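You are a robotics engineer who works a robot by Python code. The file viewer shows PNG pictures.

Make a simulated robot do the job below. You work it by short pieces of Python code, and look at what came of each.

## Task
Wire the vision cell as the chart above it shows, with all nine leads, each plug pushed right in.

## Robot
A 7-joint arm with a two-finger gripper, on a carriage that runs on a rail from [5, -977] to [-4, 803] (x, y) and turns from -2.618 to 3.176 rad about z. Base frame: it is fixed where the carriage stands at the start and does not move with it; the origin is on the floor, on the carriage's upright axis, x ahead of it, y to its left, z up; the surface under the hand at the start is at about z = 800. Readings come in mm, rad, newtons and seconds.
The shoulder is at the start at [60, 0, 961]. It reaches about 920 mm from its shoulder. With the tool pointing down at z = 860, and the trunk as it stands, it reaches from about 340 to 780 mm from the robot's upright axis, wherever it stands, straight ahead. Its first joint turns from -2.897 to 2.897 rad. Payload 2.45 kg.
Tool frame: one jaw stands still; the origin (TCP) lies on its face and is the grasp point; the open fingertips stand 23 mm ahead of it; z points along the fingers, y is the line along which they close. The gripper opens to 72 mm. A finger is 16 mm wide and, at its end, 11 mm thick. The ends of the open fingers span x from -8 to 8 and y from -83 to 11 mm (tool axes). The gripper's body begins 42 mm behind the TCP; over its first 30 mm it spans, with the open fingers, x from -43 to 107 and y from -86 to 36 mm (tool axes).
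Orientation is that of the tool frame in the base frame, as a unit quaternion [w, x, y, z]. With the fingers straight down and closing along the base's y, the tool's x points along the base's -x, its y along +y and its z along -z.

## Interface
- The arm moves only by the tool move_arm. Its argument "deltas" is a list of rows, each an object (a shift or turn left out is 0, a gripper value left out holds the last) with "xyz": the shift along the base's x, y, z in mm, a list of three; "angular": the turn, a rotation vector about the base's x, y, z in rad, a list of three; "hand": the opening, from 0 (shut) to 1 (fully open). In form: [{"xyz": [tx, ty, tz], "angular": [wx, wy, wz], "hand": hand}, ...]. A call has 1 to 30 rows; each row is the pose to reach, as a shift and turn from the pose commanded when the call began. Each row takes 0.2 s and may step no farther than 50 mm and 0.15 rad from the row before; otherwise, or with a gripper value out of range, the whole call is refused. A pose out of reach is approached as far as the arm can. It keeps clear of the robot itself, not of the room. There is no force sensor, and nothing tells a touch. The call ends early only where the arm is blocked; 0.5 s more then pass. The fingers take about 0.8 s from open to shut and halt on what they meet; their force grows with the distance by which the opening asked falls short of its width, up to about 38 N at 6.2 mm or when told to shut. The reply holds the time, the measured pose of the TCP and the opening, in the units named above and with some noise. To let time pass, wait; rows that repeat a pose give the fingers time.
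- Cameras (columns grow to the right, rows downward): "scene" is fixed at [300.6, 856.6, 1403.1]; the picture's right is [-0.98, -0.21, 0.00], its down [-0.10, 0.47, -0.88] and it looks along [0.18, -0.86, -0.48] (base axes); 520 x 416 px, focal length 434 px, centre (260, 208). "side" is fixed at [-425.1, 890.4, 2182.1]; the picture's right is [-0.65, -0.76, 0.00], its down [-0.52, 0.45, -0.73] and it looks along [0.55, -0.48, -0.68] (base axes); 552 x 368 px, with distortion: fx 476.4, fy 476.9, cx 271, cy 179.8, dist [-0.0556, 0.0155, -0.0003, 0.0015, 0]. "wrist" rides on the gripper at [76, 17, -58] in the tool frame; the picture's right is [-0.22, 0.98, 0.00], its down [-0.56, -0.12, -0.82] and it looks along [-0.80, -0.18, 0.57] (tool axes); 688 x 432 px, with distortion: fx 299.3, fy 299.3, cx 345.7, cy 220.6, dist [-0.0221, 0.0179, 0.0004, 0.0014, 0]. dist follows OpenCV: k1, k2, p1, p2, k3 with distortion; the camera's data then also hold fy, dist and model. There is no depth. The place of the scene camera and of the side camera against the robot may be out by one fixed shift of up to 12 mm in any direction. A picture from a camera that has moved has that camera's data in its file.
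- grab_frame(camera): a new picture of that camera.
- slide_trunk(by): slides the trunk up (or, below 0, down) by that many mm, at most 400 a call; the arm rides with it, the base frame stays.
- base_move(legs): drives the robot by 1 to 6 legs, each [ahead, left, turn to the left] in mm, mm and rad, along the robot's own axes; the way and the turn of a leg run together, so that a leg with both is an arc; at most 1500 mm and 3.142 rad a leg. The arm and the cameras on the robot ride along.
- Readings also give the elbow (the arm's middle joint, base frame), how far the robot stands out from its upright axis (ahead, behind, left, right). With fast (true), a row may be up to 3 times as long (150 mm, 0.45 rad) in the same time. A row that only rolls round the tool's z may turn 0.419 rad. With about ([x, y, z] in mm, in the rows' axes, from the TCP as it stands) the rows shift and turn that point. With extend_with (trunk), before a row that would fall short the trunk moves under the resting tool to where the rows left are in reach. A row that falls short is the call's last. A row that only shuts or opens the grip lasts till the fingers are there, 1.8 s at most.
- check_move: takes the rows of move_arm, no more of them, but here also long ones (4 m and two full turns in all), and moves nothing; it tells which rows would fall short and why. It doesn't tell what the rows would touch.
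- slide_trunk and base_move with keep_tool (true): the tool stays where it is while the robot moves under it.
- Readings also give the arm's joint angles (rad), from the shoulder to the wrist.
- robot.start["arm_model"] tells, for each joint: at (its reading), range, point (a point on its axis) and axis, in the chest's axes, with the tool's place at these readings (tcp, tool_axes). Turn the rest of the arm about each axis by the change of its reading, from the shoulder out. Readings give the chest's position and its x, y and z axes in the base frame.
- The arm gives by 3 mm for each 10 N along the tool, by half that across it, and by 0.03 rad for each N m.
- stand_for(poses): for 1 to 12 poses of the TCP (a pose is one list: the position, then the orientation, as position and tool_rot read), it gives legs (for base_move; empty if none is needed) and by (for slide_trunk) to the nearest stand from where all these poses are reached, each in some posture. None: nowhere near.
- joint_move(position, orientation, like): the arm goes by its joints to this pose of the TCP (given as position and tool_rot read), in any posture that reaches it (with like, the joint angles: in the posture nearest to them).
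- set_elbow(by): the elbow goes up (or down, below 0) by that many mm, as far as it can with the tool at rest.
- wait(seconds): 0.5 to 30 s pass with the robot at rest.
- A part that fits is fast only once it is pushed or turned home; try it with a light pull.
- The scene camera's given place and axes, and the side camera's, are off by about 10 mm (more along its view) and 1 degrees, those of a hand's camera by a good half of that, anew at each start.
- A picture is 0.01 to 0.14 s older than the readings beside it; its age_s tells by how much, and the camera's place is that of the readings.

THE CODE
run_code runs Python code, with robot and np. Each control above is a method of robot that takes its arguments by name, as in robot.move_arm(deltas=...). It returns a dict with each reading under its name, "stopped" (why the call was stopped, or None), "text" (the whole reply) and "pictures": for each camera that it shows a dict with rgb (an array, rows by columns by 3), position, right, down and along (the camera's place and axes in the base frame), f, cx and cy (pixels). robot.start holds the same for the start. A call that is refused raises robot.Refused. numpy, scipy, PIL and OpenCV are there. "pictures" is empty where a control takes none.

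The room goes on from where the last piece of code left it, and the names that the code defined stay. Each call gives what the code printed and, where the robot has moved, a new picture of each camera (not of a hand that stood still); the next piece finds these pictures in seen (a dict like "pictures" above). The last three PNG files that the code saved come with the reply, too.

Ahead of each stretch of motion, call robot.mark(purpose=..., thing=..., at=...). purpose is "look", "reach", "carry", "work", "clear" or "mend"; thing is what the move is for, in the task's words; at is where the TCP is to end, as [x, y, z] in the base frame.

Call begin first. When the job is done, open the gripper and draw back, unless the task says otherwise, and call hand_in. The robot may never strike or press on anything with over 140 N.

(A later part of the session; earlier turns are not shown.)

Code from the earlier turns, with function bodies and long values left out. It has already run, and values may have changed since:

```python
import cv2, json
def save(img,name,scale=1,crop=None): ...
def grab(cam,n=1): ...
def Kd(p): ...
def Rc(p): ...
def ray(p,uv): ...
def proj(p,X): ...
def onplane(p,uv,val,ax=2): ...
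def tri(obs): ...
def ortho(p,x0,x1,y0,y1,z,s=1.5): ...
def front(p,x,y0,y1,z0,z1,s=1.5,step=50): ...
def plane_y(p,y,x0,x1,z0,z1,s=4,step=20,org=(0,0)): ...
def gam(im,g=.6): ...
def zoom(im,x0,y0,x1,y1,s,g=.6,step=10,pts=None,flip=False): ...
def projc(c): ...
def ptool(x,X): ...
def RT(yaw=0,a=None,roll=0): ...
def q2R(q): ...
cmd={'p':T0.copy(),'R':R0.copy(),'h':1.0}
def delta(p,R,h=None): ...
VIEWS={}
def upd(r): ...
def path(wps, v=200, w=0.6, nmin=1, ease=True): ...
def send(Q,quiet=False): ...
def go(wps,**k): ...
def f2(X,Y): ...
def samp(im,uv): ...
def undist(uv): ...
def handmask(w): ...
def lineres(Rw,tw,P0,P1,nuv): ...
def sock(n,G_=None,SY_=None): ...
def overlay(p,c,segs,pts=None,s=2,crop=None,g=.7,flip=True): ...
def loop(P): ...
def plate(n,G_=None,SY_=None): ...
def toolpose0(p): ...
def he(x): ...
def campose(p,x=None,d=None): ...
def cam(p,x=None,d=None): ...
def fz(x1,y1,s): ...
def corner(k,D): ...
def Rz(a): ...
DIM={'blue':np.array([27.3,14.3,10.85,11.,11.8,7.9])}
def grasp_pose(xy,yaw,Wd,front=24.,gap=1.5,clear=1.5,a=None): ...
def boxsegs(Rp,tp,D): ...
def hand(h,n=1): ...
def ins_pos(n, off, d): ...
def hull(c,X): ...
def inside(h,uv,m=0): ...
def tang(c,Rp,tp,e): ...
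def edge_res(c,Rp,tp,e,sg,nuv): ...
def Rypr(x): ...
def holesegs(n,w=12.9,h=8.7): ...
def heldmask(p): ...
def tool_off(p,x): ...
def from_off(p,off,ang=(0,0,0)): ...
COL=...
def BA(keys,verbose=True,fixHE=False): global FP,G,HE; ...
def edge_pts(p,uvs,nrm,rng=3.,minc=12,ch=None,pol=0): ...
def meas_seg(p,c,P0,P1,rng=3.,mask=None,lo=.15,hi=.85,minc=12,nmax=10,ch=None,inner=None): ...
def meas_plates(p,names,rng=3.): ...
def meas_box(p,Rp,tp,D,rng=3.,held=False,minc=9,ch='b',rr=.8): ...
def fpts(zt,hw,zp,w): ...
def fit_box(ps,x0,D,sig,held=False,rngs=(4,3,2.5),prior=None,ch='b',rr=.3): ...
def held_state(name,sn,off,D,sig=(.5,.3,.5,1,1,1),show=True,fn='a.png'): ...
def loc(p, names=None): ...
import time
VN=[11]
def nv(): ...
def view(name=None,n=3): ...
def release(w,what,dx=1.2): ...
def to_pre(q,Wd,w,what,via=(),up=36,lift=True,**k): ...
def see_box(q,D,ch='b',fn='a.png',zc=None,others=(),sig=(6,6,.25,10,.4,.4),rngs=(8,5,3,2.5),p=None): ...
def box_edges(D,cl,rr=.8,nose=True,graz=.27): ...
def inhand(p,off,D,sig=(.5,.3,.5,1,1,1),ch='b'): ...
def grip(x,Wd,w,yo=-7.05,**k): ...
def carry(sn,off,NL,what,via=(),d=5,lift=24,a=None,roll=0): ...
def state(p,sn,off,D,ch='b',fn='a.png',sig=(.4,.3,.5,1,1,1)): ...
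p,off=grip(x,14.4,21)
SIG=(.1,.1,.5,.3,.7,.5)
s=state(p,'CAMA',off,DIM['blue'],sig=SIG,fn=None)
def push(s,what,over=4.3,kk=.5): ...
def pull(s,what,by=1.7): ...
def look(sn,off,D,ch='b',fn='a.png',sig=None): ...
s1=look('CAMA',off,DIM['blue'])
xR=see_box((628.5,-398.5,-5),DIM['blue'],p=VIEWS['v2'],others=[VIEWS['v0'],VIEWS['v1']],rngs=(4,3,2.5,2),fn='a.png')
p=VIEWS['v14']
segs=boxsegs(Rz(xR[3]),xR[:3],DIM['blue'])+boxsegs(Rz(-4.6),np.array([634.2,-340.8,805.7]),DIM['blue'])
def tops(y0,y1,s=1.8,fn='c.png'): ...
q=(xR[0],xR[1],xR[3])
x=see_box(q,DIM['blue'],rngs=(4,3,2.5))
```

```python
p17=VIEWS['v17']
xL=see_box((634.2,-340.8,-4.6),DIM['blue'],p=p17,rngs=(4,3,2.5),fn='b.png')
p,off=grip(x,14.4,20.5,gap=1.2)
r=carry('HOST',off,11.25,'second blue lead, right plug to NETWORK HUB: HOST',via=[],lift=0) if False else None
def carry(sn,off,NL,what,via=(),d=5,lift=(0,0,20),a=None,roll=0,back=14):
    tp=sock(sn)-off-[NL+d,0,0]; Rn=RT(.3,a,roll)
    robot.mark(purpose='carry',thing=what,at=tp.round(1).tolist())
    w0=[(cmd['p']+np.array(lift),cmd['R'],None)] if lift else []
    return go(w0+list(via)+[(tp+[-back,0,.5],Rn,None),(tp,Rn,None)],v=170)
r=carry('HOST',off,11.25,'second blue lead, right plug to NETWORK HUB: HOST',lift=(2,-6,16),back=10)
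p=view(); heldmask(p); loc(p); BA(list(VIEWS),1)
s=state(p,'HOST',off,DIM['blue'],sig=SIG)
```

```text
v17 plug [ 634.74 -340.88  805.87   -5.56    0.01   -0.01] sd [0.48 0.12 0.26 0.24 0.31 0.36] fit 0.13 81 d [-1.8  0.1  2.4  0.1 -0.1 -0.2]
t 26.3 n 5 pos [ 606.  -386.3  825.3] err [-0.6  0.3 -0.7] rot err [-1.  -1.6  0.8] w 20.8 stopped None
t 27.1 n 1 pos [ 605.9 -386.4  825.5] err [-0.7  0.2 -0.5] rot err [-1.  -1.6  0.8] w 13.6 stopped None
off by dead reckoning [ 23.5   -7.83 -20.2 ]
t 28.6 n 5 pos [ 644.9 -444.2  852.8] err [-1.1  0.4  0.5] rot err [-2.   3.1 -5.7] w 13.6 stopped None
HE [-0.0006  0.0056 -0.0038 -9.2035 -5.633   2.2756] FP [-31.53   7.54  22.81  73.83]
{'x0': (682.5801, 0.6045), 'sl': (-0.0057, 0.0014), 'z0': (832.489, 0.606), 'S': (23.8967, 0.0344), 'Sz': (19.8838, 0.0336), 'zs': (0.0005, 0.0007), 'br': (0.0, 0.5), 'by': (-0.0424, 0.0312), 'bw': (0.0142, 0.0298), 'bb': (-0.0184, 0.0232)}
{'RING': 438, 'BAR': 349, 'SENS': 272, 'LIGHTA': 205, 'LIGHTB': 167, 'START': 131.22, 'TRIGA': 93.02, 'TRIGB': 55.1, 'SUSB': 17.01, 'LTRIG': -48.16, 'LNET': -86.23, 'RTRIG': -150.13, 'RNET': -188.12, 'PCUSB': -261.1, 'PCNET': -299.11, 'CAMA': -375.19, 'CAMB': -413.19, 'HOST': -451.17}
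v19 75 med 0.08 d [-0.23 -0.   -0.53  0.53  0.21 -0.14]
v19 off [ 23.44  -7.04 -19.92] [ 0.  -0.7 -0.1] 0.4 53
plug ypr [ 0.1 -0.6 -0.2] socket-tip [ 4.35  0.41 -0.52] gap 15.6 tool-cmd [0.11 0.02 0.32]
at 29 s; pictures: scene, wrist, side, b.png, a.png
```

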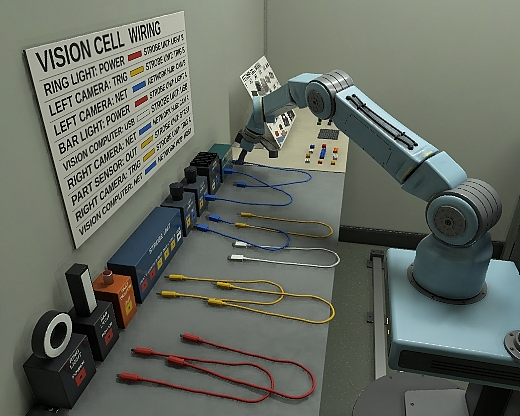

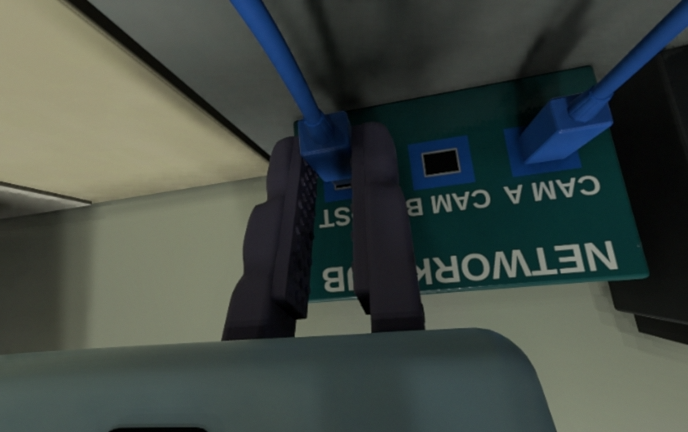

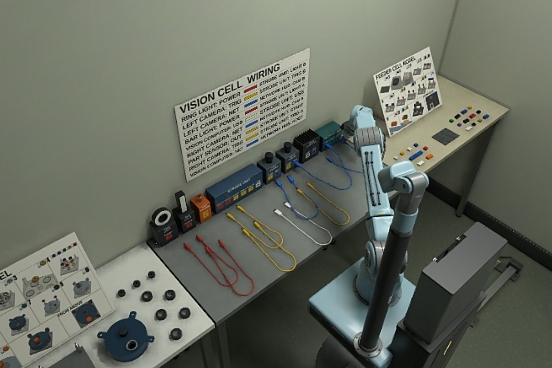

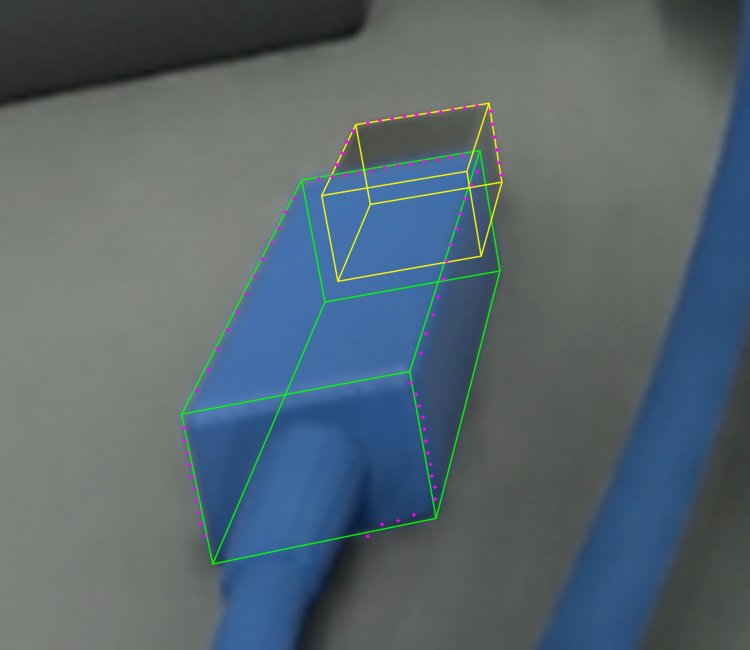

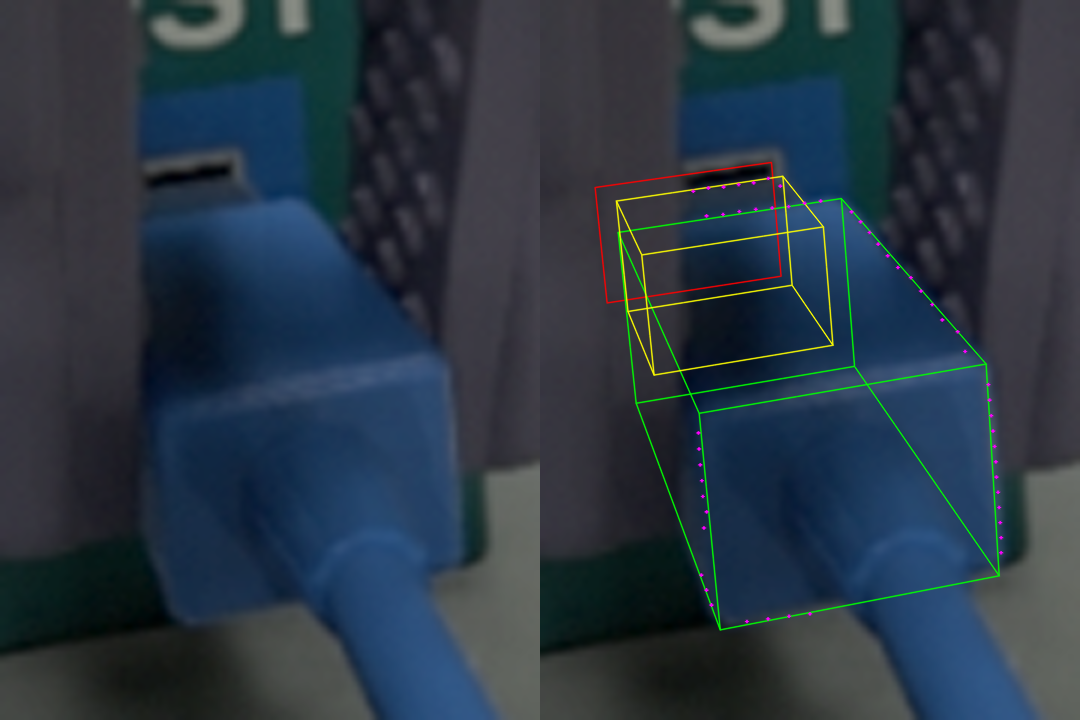

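```python
save(zoom(p['rgb'],490,70,640,200,6,.5,flip=True),'b.png')
def seat(s,sn,off,D,what,ch='b',over=4.3):
    push(s,what,over); s1=look(sn,off,D,ch)
    if s1['gap']<.7:
        pull(s1,what); s2=look(sn,off,D,ch,fn=None); print('moved under pull',round(s2['gap']-s1['gap'],2)); return s2
    print('NOT HOME'); return s1
s2=seat(s,'HOST',off,DIM['blue'],'blue plug in NETWORK HUB: HOST')
tops(-480,-60)
```

```text
t 30.3 n 7 pos [ 663.  -443.2  851.7] err [-3.   0.9 -0.2] rot err [ 3.   7.  -0.5] w 13.6 stopped None
v20 off [ 23.45  -7.05 -19.82] [-0.1 -0.8  0. ] 0.36 45
plug ypr [ 0.1 -0.5  0.1] socket-tip [-11.91   0.32   0.07] gap -0.66 tool-cmd [-3.62 -0.55  0.1 ]
t 30.9 n 2 pos [ 662.8 -443.1  851.4] err [ 2.1  1.  -0.5] rot err [-2.8 -3.2 -1.8] w 13.6 stopped None
v21 off [ 23.46  -7.06 -19.85] [-0.  -0.7 -0.1] 0.38 47
plug ypr [ 0.2 -0.8 -0.2] socket-tip [-11.89   0.3    0.07] gap -0.64 tool-cmd [ 1.54 -0.44 -0.12]
moved under pull 0.02
at 31 s; pictures: scene, wrist, side, b.png, a.png, c.png
```

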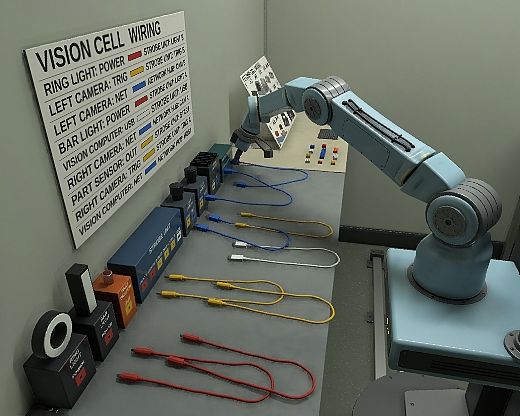

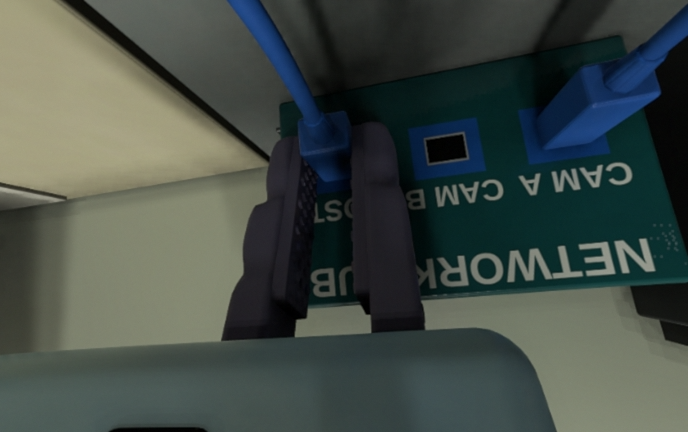

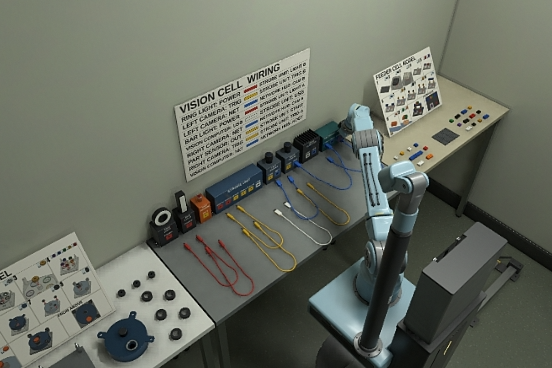

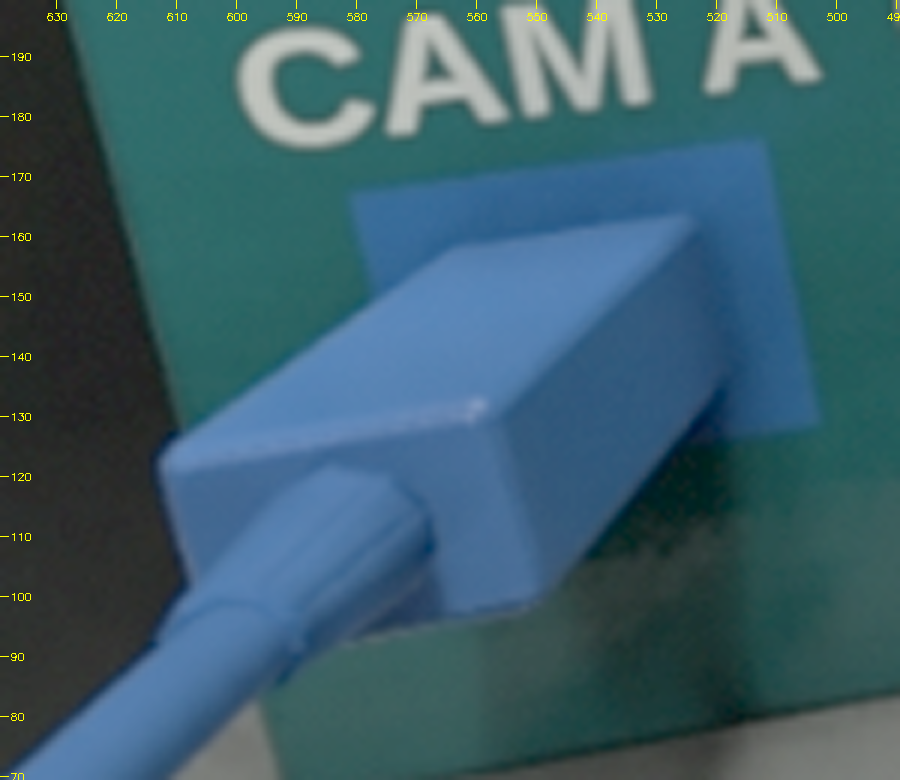

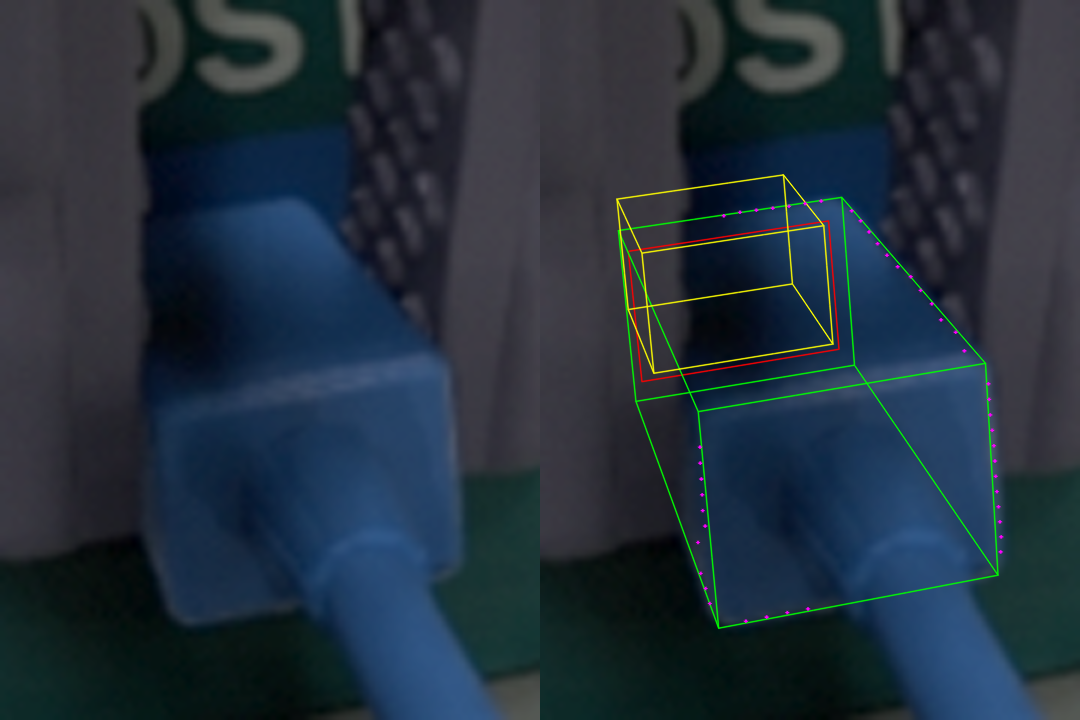

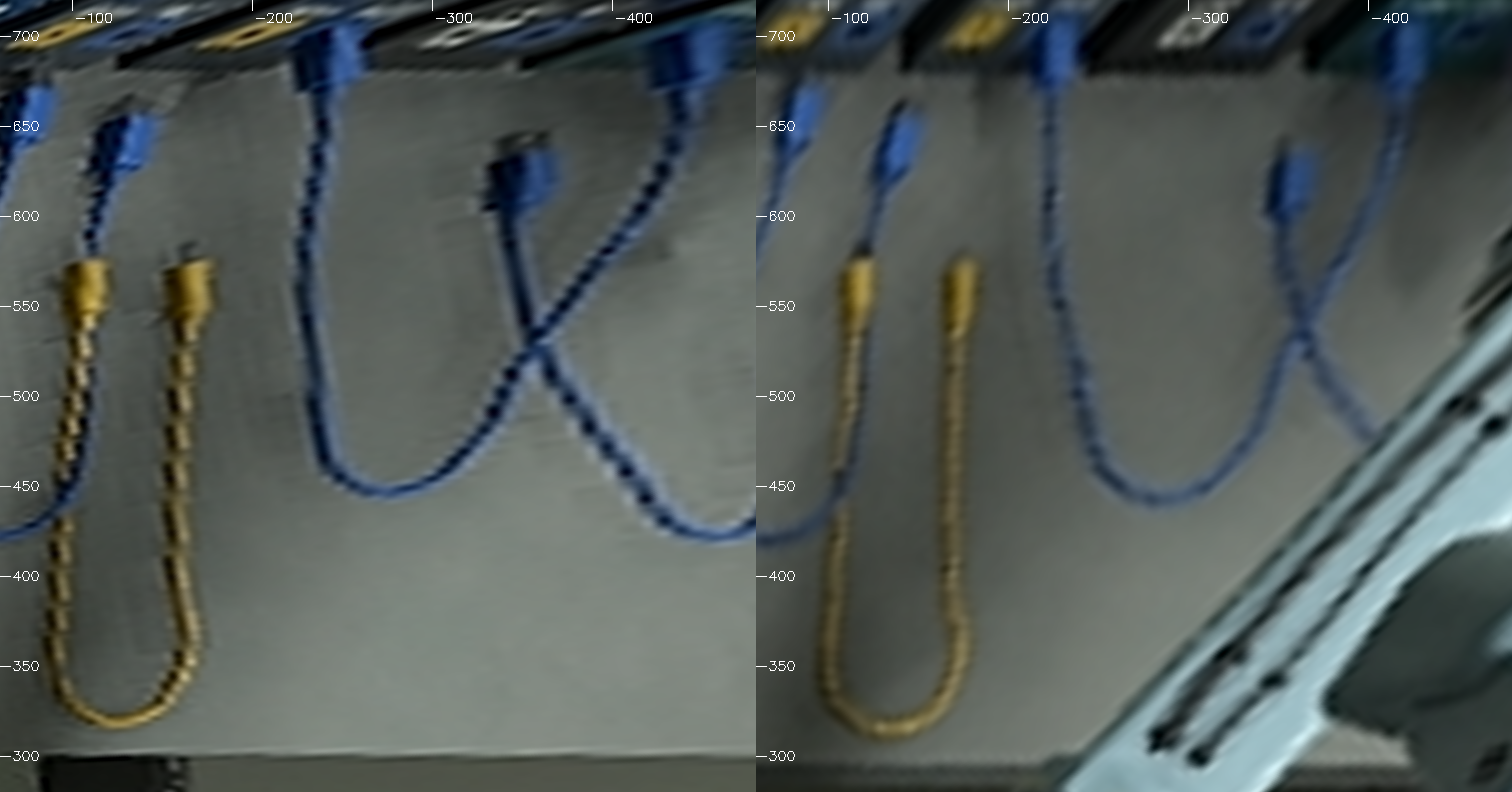

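```python
release(20.5,'blue plug in NETWORK HUB: HOST')
q=(xL[0],xL[1],xL[3])
r=to_pre(q,14.4,20.5,'second blue lead, left plug (VISION COMPUTER: NET)',via=[(np.array([620,-400,878]),RT(-2),None)])
x=see_box(q,DIM['blue'],rngs=(5,3,2.5))
```

```text
t 33.5 n 7 pos [ 596.7 -328.3  858.3] err [ 0.1  0.1 -0.4] rot err [-1.1  0.4  0.5] w 21.1 stopped None
v22 plug [ 634.86 -340.9   805.77   -5.13    0.09    0.01] sd [0.36 0.15 0.22 0.29 0.31 0.37] fit 0.12 67 d [-0.1  0.3  0.3  0.1 -0.1 -0.1]
at 33 s; pictures: scene, wrist, side, a.png
```

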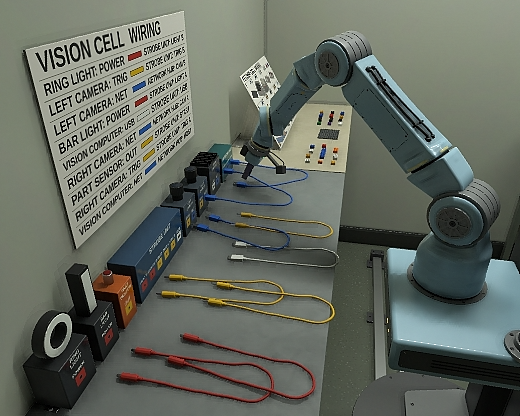

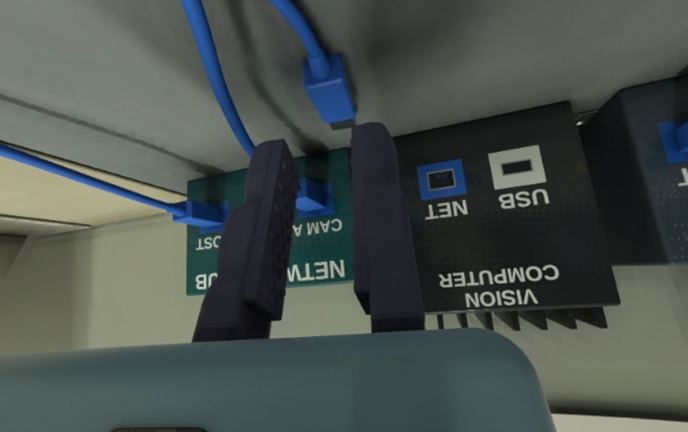

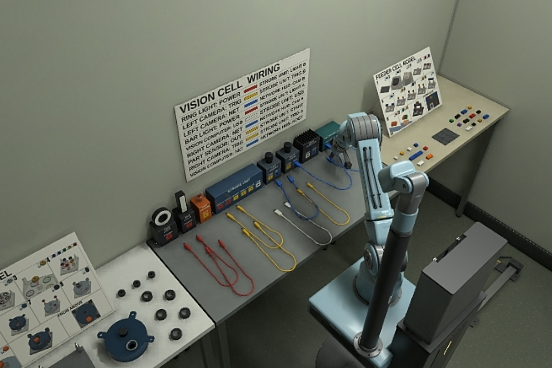

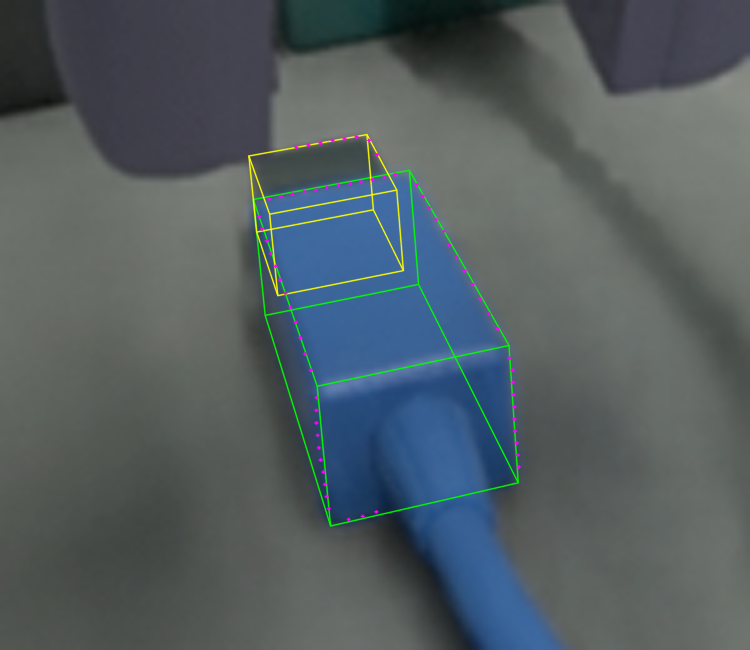

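```python
p,off=grip(x,14.4,20.5,front=25)
r=carry('PCNET',off,11.25,'second blue lead, left plug to VISION COMPUTER: NET',lift=(2,6,16),back=10)
p=view(); heldmask(p); loc(p)
s=state(p,'PCNET',off,DIM['blue'],sig=SIG)
```

```text
t 34.8 n 4 pos [ 612.  -329.8  825.9] err [ 1.3  0.2 -0.1] rot err [-1.2  2.7  3.2] w 21.1 stopped None
t 35.5 n 1 pos [ 612.1 -329.8  826. ] err [ 1.4  0.2 -0. ] rot err [-1.7  2.8  5.2] w 13.6 stopped None
off by dead reckoning [ 24.54  -8.74 -20.73]
t 37.0 n 5 pos [ 644.  -291.8  853.6] err [0.5 0.3 0.5] rot err [-1.3  3.1  0.6] w 13.6 stopped None
v24 off [ 24.49  -7.11 -20.37] [ 0.2 -1.4  0. ] 0.24 46
plug ypr [ 0.4 -1.3 -0.1] socket-tip [ 4.43 -1.12 -1.1 ] gap 15.68 tool-cmd [0.63 1.03 0.51]
at 37 s; pictures: scene, wrist, side, a.png
```

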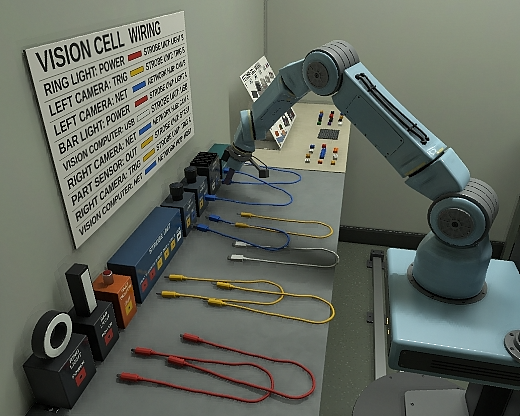

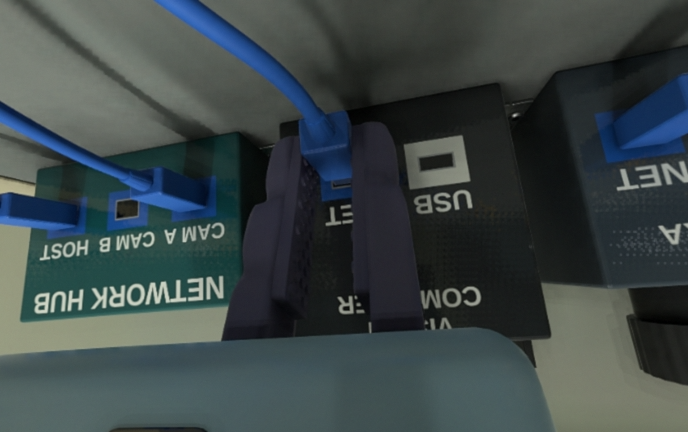

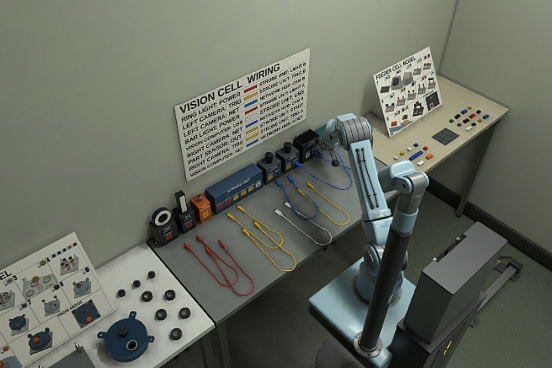

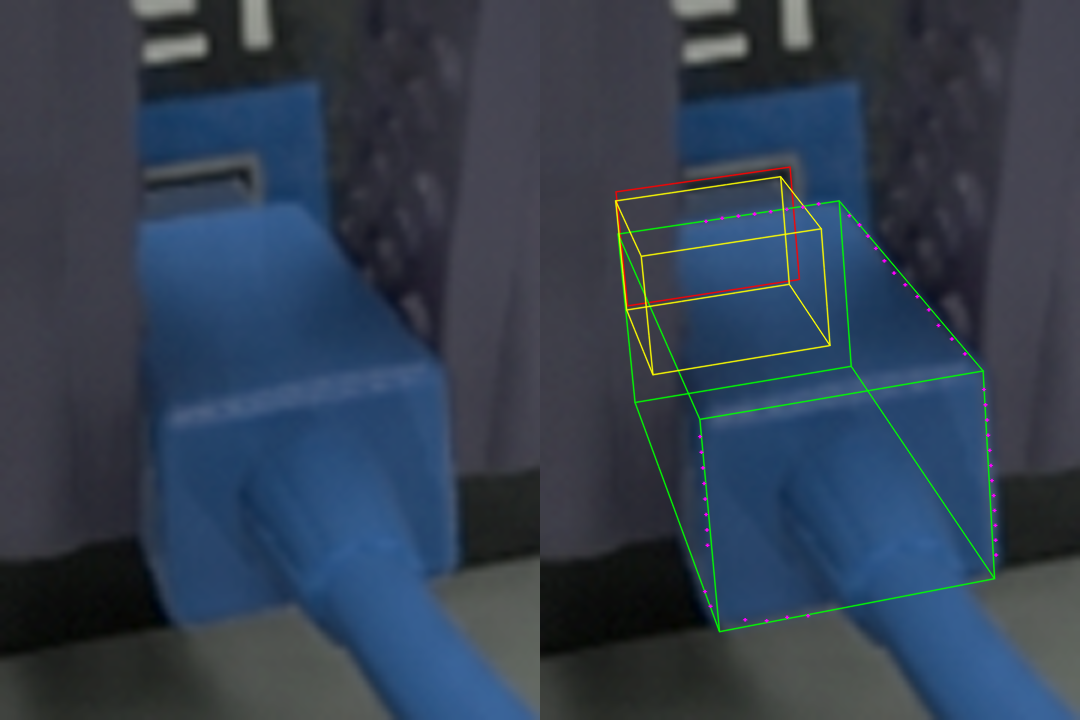

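```python
s['df'][1]-=.25
s2=seat(s,'PCNET',off,DIM['blue'],'blue plug in VISION COMPUTER: NET')
tops(-480,80,1.3)
# the third blue lead's plugs, from earlier pictures
xB1R=see_box((655,-125,-14),DIM['blue'],p=VIEWS['v0'],rngs=(4,3,2),fn='b.png')
```

```text
t 38.6 n 7 pos [ 658.8 -291.2  852.1] err [-5.3  1.6 -0.1] rot err [-0.5 11.4 -3.3] w 13.6 stopped None
v25 off [ 24.5   -7.09 -20.43] [ 0.2 -1.2  0. ] 0.22 46
plug ypr [ 0.3 -0.7  0. ] socket-tip [-11.18   0.41   0.2 ] gap 0.07 tool-cmd [-4.25  0.28  0.39]
t 39.2 n 2 pos [ 658.8 -291.2  851.8] err [ 0.7  1.6 -0.4] rot err [-4.8  0.7 -2.2] w 13.6 stopped None
v26 off [ 24.49  -7.1  -20.41] [ 0.2 -1.2  0. ] 0.21 48
plug ypr [ 0.3 -1.1 -0.2] socket-tip [-11.3    0.41   0.17] gap -0.05 tool-cmd [1.69 0.37 0.12]
moved under pull -0.13
v0 plug [ 652.14 -126.7   805.68  -12.53    0.06   -0.03] sd [0.53 0.48 0.25 1.68 0.4  0.4 ] fit 0.27 18 d [ 0.9 -0.5  2.   0.1  0.   0. ]
at 39 s; pictures: scene, wrist, side, a.png, c.png, b.png
```

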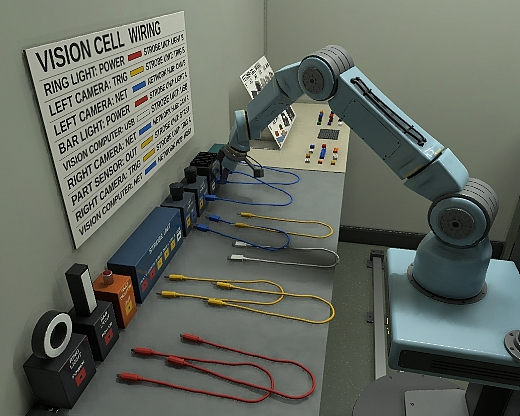

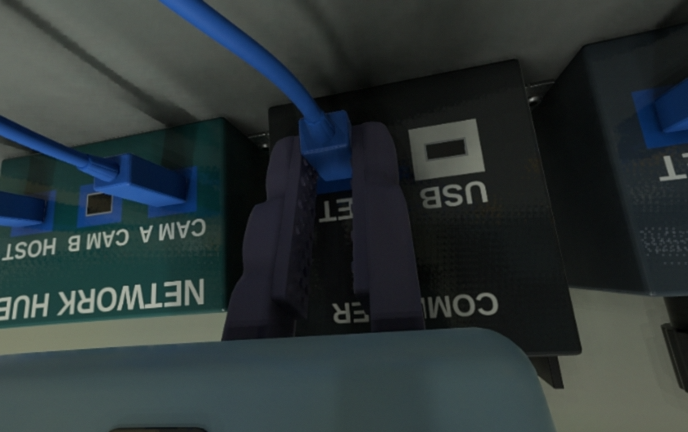

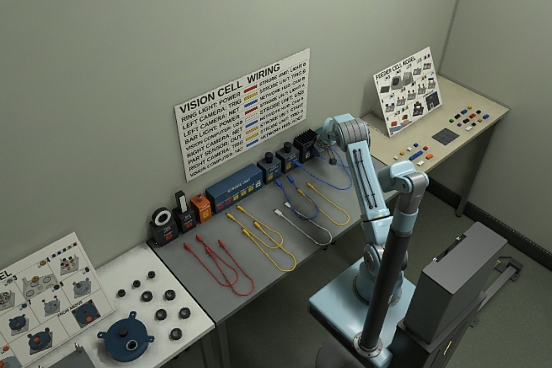

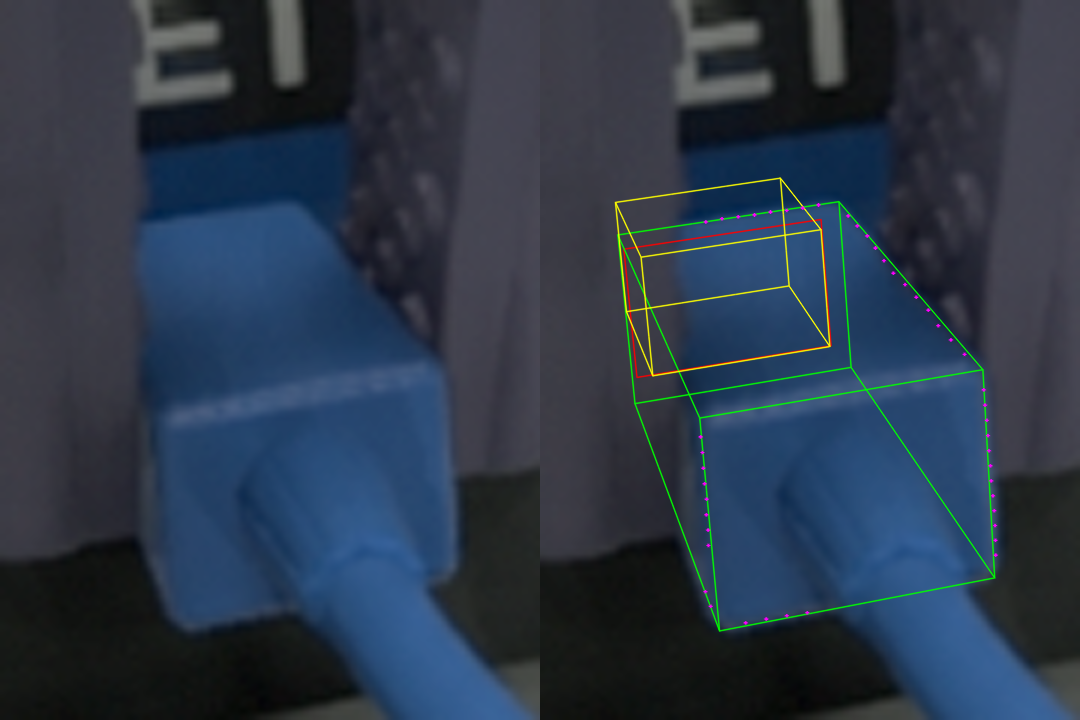

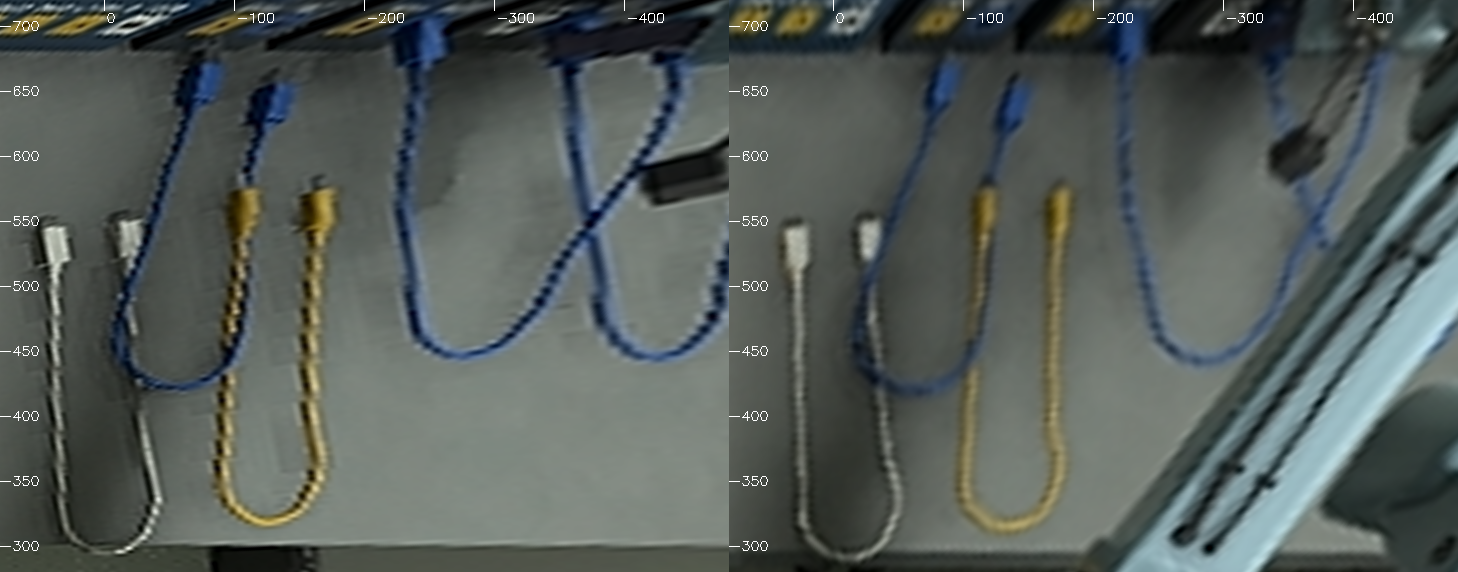

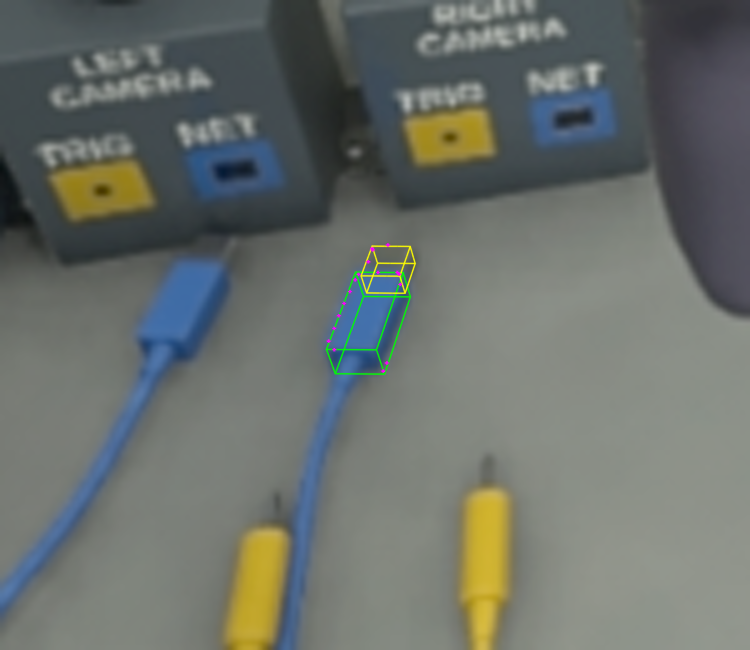

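```python
xB1L=see_box((664,-69.5,-13),DIM['blue'],p=VIEWS['v0'],rngs=(4,3,2),fn='b.png')
release(20.5,'blue plug in VISION COMPUTER: NET')
q=(xB1L[0],xB1L[1],xB1L[3])
r=to_pre(q,14.4,20.5,'third blue lead, left plug (LEFT CAMERA: NET)',via=[(np.array([626,-180,880]),RT(-6),None)])
x=see_box(q,DIM['blue'],rngs=(6,4,3,2.5))
```

```text
v0 plug [667.19 -70.6  805.7   -8.26  -0.01  -0.01] sd [0.54 0.52 0.25 1.87 0.4  0.4 ] fit 0.22 16 d [ 0.9 -0.5  2.   0.1  0.   0. ]
t 42.2 n 9 pos [628.3 -54.8 859.4] err [-1.3  1.6  0.7] rot err [-2.  -2.   4.4] w 20.6 stopped None
v27 plug [668.18 -73.78 805.86 -15.12  -0.03  -0.2 ] sd [0.42 0.16 0.25 0.24 0.32 0.43] fit 0.18 71 d [ 0.1 -0.8  1.2 -0.9  0.4 -0. ]
at 42 s; pictures: scene, wrist, side, b.png, a.png
```

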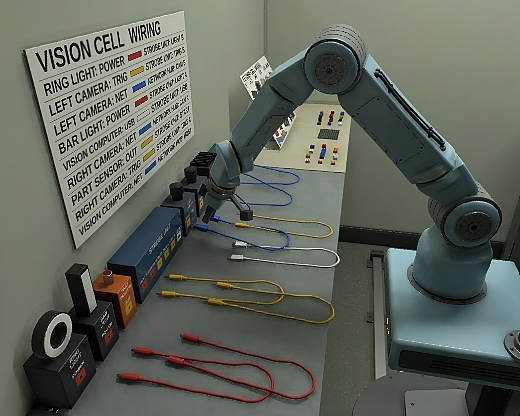

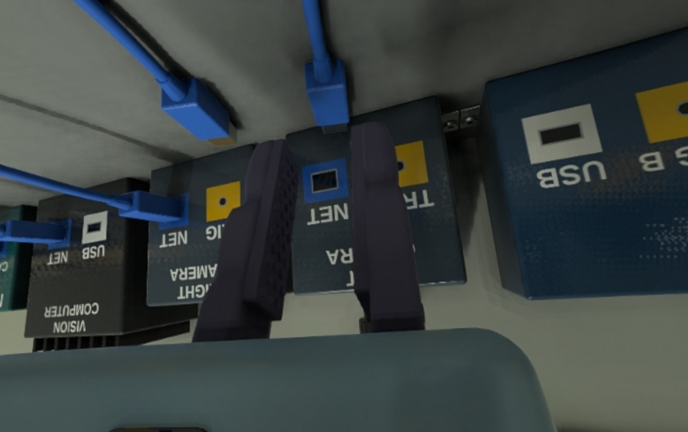

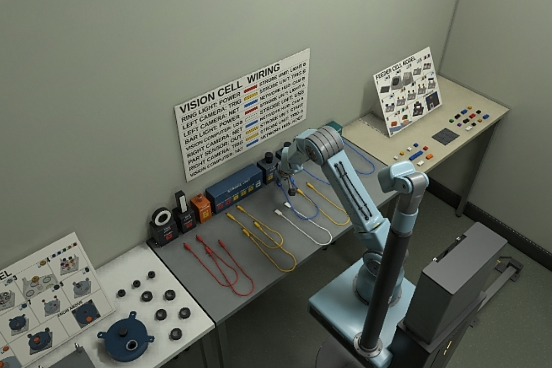

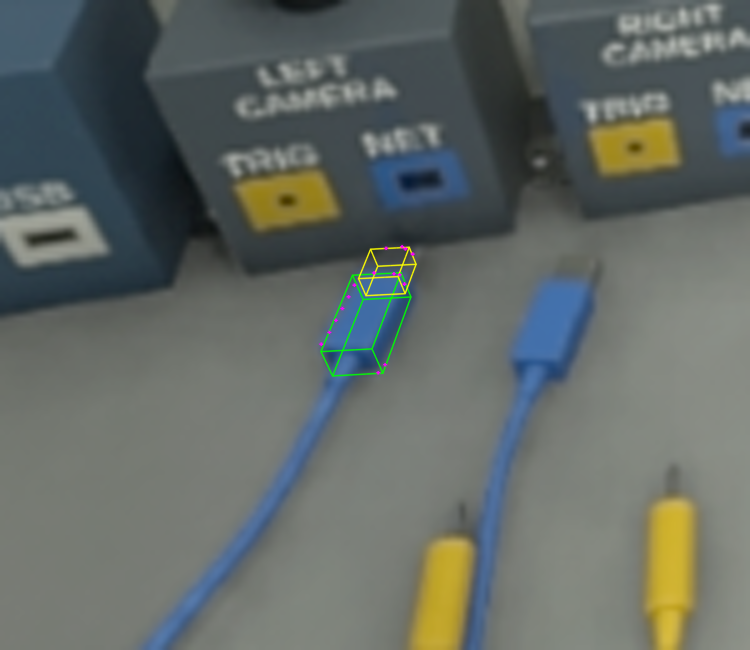

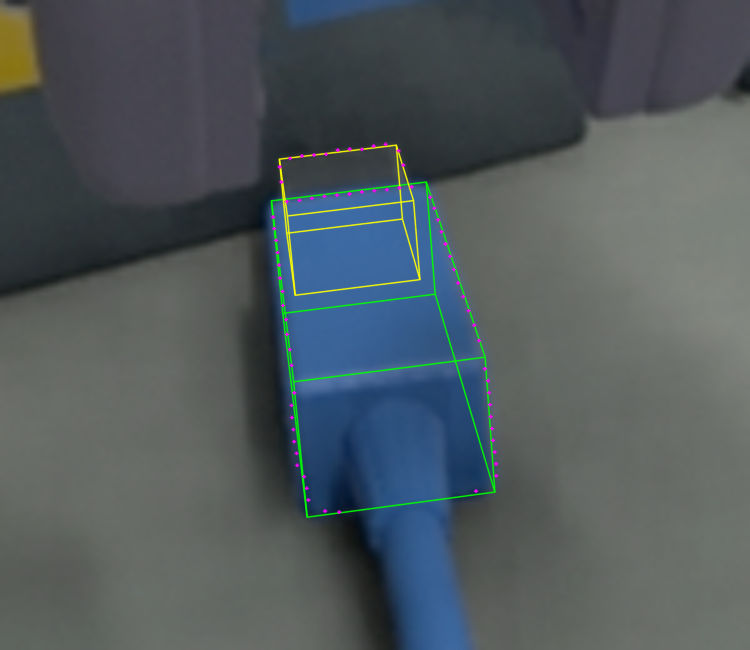

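```python
PLUGGED={'RNET':10,'CAMA':16,'HOST':21,'PCNET':26}
_mp=meas_plates
def meas_plates(p,names,rng=3.):
    c=cam(p); m=handmask(p['w']); obs=[]; idx=int(p.get('name','v0')[1:])
    if 'xmask' in p: m=m|p['xmask']
    for n,i0 in PLUGGED.items():
        if idx>i0:
            X=sock(n)+np.array([[x,y,z] for x in(0,-32) for y in(-8.5,8.5) for z in(-7,7)])
            if np.all((X-c['position'])@c['along']>15):
                uv=proj(c,X)
                if np.abs(uv).max()<3000: cv2.fillConvexPoly(m,cv2.convexHull(uv.astype(np.int32)),1)
    m=cv2.dilate(m,np.ones((3,3),np.uint8))
    for n in names:
        P=plate(n)
        if np.any((P-c['position'])@c['along']<30): continue
        uv=proj(c,P); cc=(P[0]-c['position'])@Rc(c)
        if abs(cc[0]/cc[2])>1.5 or abs(cc[1]/cc[2])>1.: continue
        for i in range(4):
            L=np.linalg.norm(uv[i]-uv[(i+1)%4])
            q=meas_seg(p,c,P[i],P[(i+1)%4],min(rng,max(1.5,L*.12)),m,ch=None if COL[n]=='w' else COL[n],inner=sock(n))
            if len(q)>=2: obs.append((n,i,q,undist(q)))
    p['obs']=obs; return obs
def nowplugged(n): PLUGGED[n]=VN[0]
for k in list(VIEWS)[16:]: loc(VIEWS[k])
def keyviews():
    # one picture per distinct pose
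    out=[];lastp=None
    for k,p in VIEWS.items():
        if lastp is None or np.linalg.norm(p['cp']-lastp)>25: out.append(k); lastp=p['cp']
    return out
t0=time.time(); BA(keyviews(),1); print(time.time()-t0)
p27=VIEWS['v27']
x=see_box((668.2,-73.8,-15),DIM['blue'],p=p27,rngs=(3,2.5),fn='b.png')
xB1R=see_box((653,-128,-15),DIM['blue'],p=p27,rngs=(7,4,3,2.5),fn='b.png')
p,off=grip(x,14.4,20.5)
r=carry('LNET',off,11.25,'third blue lead, left plug to LEFT CAMERA: NET',lift=(-4,0,12),back=4)
p=view(); heldmask(p); loc(p)
s=state(p,'LNET',off,DIM['blue'],sig=SIG)
```

```text
HE [-0.0015  0.0056 -0.0036 -9.908  -6.1463  3.1572] FP [-30.96   7.45  22.76  73.03]
{'x0': (683.6973, 0.6427), 'sl': (-0.0046, 0.0014), 'z0': (832.1153, 0.6303), 'S': (23.8632, 0.0367), 'Sz': (19.8599, 0.0379), 'zs': (0.0003, 0.0007), 'br': (0.0, 0.5), 'by': (-0.0492, 0.0335), 'bw': (0.028, 0.0332), 'bb': (-0.0005, 0.0249)}
{'RING': 438, 'BAR': 349, 'SENS': 272, 'LIGHTA': 205, 'LIGHTB': 167, 'START': 129.96, 'TRIGA': 91.81, 'TRIGB': 53.74, 'SUSB': 15.82, 'LTRIG': -49.08, 'LNET': -87.09, 'RTRIG': -151.02, 'RNET': -189.03, 'PCUSB': -262.01, 'PCNET': -300.0, 'CAMA': -375.97, 'CAMB': -413.96, 'HOST': -451.9}
v27 216 med 0.07 d [-0.36 -0.07 -0.89 -0.42  0.12 -0.11]
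2.1056559085845947
v27 plug [669.04 -74.61 805.71 -15.28   0.05  -0.2 ] sd [0.37 0.15 0.21 0.23 0.32 0.42] fit 0.23 72 d [-0.4 -0.1 -0.9 -0.4  0.1 -0.1]
v27 plug [ 653.72 -128.51  805.71  -14.22   -0.15    0.1 ] sd [0.33 0.3  0.22 0.42 0.33 0.4 ] fit 0.16 68 d [-0.4 -0.1 -0.9 -0.4  0.1 -0.1]
t 43.5 n 5 pos [647.9 -60.6 826.5] err [-0.3 -0.7  0.5] rot err [-0.1 -1.2 -2.5] w 20.6 stopped None
t 44.4 n 1 pos [647.8 -60.6 826.6] err [-0.4 -0.7  0.6] rot err [-0.1 -1.2 -2.5] w 13.8 stopped None
off by dead reckoning [ 23.16  -8.54 -21.27]
t 45.9 n 5 pos [644.4 -80.7 853. ] err [-0.3 -0.7 -0.4] rot err [4.6 0.7 1.9] w 13.8 stopped None
v29 off [ 23.1   -7.53 -21.08] [ 0.  -0.1  0.1] 0.27 57
plug ypr [ 0.3 -0.1  0.2] socket-tip [ 5.29  0.45 -0.19] gap 16.54 tool-cmd [-0.27 -0.2  -0.01]
at 46 s; pictures: scene, wrist, side, b.png, a.png
```

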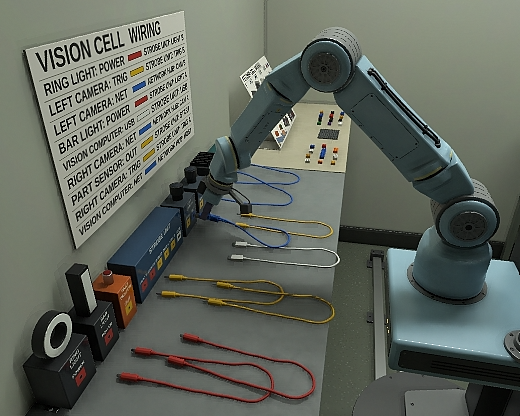

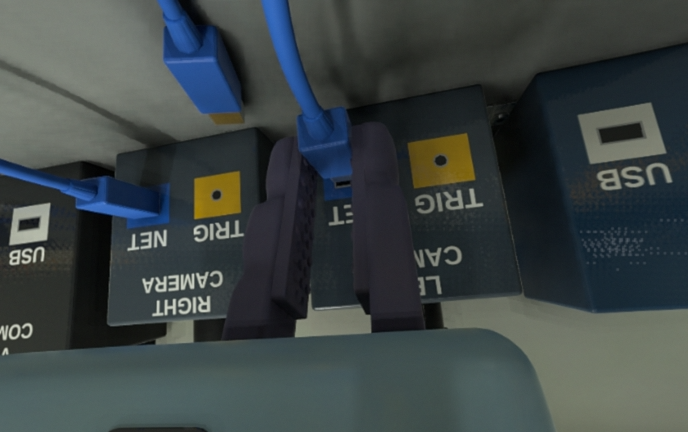

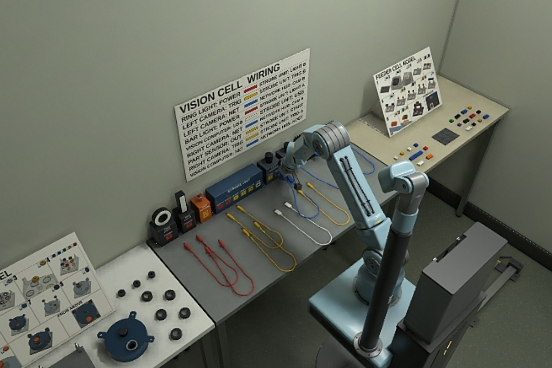

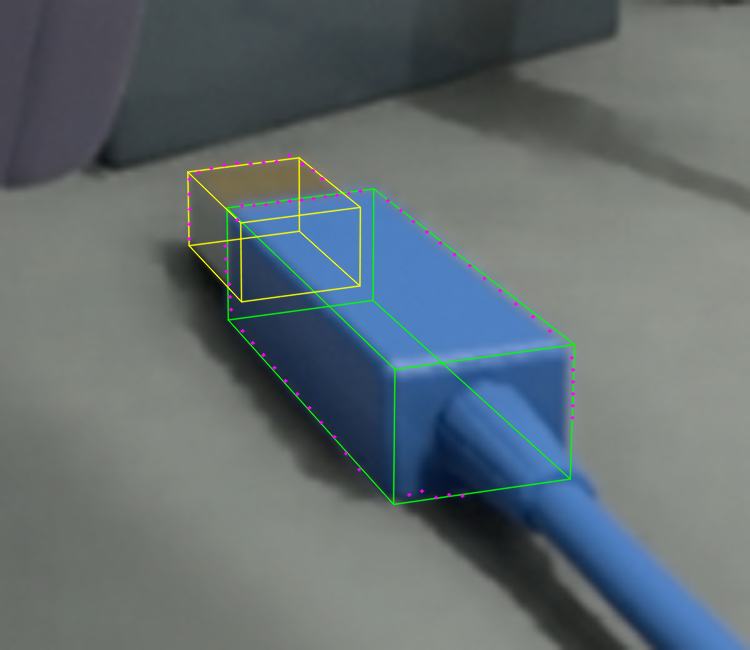

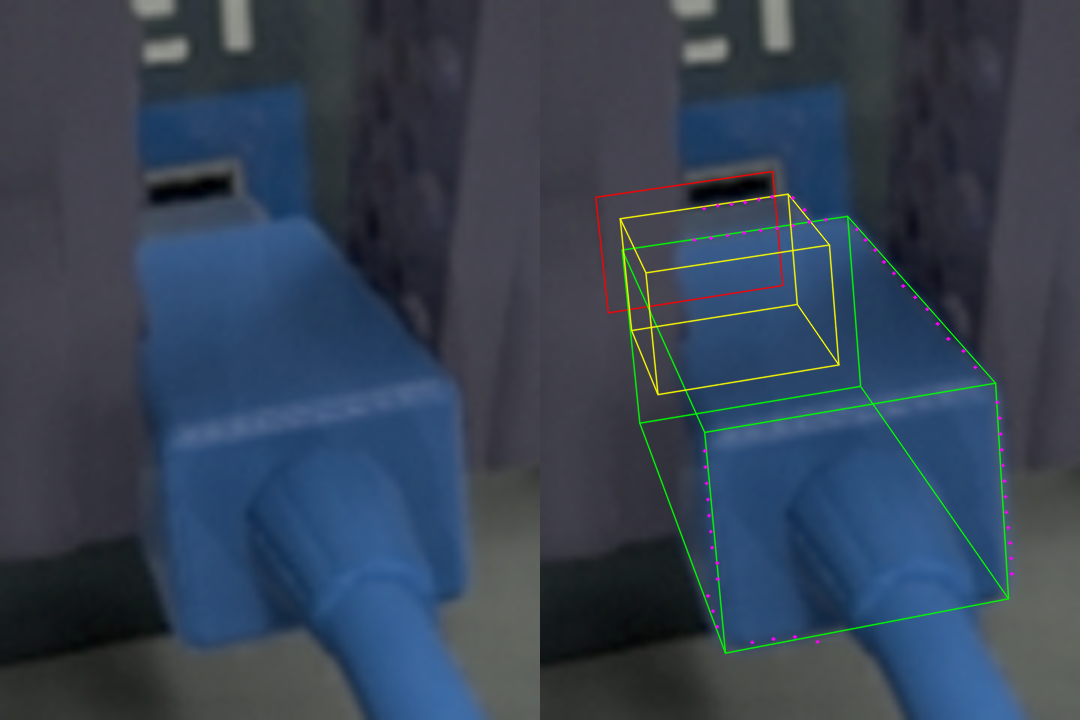

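```python
off[1]=-7.5
s=state(p,'LNET',off,DIM['blue'],sig=SIG,fn=None); s['df'][1]-=.25
s2=seat(s,'LNET',off,DIM['blue'],'blue plug in LEFT CAMERA: NET')
tops(-330,100,1.7)
```

```text
v29 off [ 23.12  -7.58 -21.1 ] [-0.  -0.1  0. ] 0.3 57
plug ypr [ 0.3 -0.1  0.1] socket-tip [ 5.27  0.51 -0.17] gap 16.52 tool-cmd [-0.27 -0.2  -0.01]
t 47.7 n 7 pos [661.4 -78.8 853.4] err [-3.8  1.   0.2] rot err [ 3.9  9.  -4.4] w 13.8 stopped None
v30 off [ 23.12  -7.54 -21.09] [ 0.  -0.3  0. ] 0.34 49
plug ypr [0.1 0.  0.1] socket-tip [-11.83   0.15   0.19] gap -0.58 tool-cmd [-3.55 -0.02 -0.03]
t 48.2 n 2 pos [661.1 -78.8 853.1] err [ 1.1  1.  -0.1] rot err [ 2.6 -3.2  1.5] w 13.8 stopped None
v31 off [ 23.12  -7.55 -21.08] [ 0.1 -0.3 -0. ] 0.33 49
plug ypr [ 0.3 -0.5  0. ] socket-tip [-11.83   0.15   0.15] gap -0.58 tool-cmd [ 1.48 -0.07 -0.32]
moved under pull 0.0
at 48 s; pictures: scene, wrist, side, a.png, c.png
```

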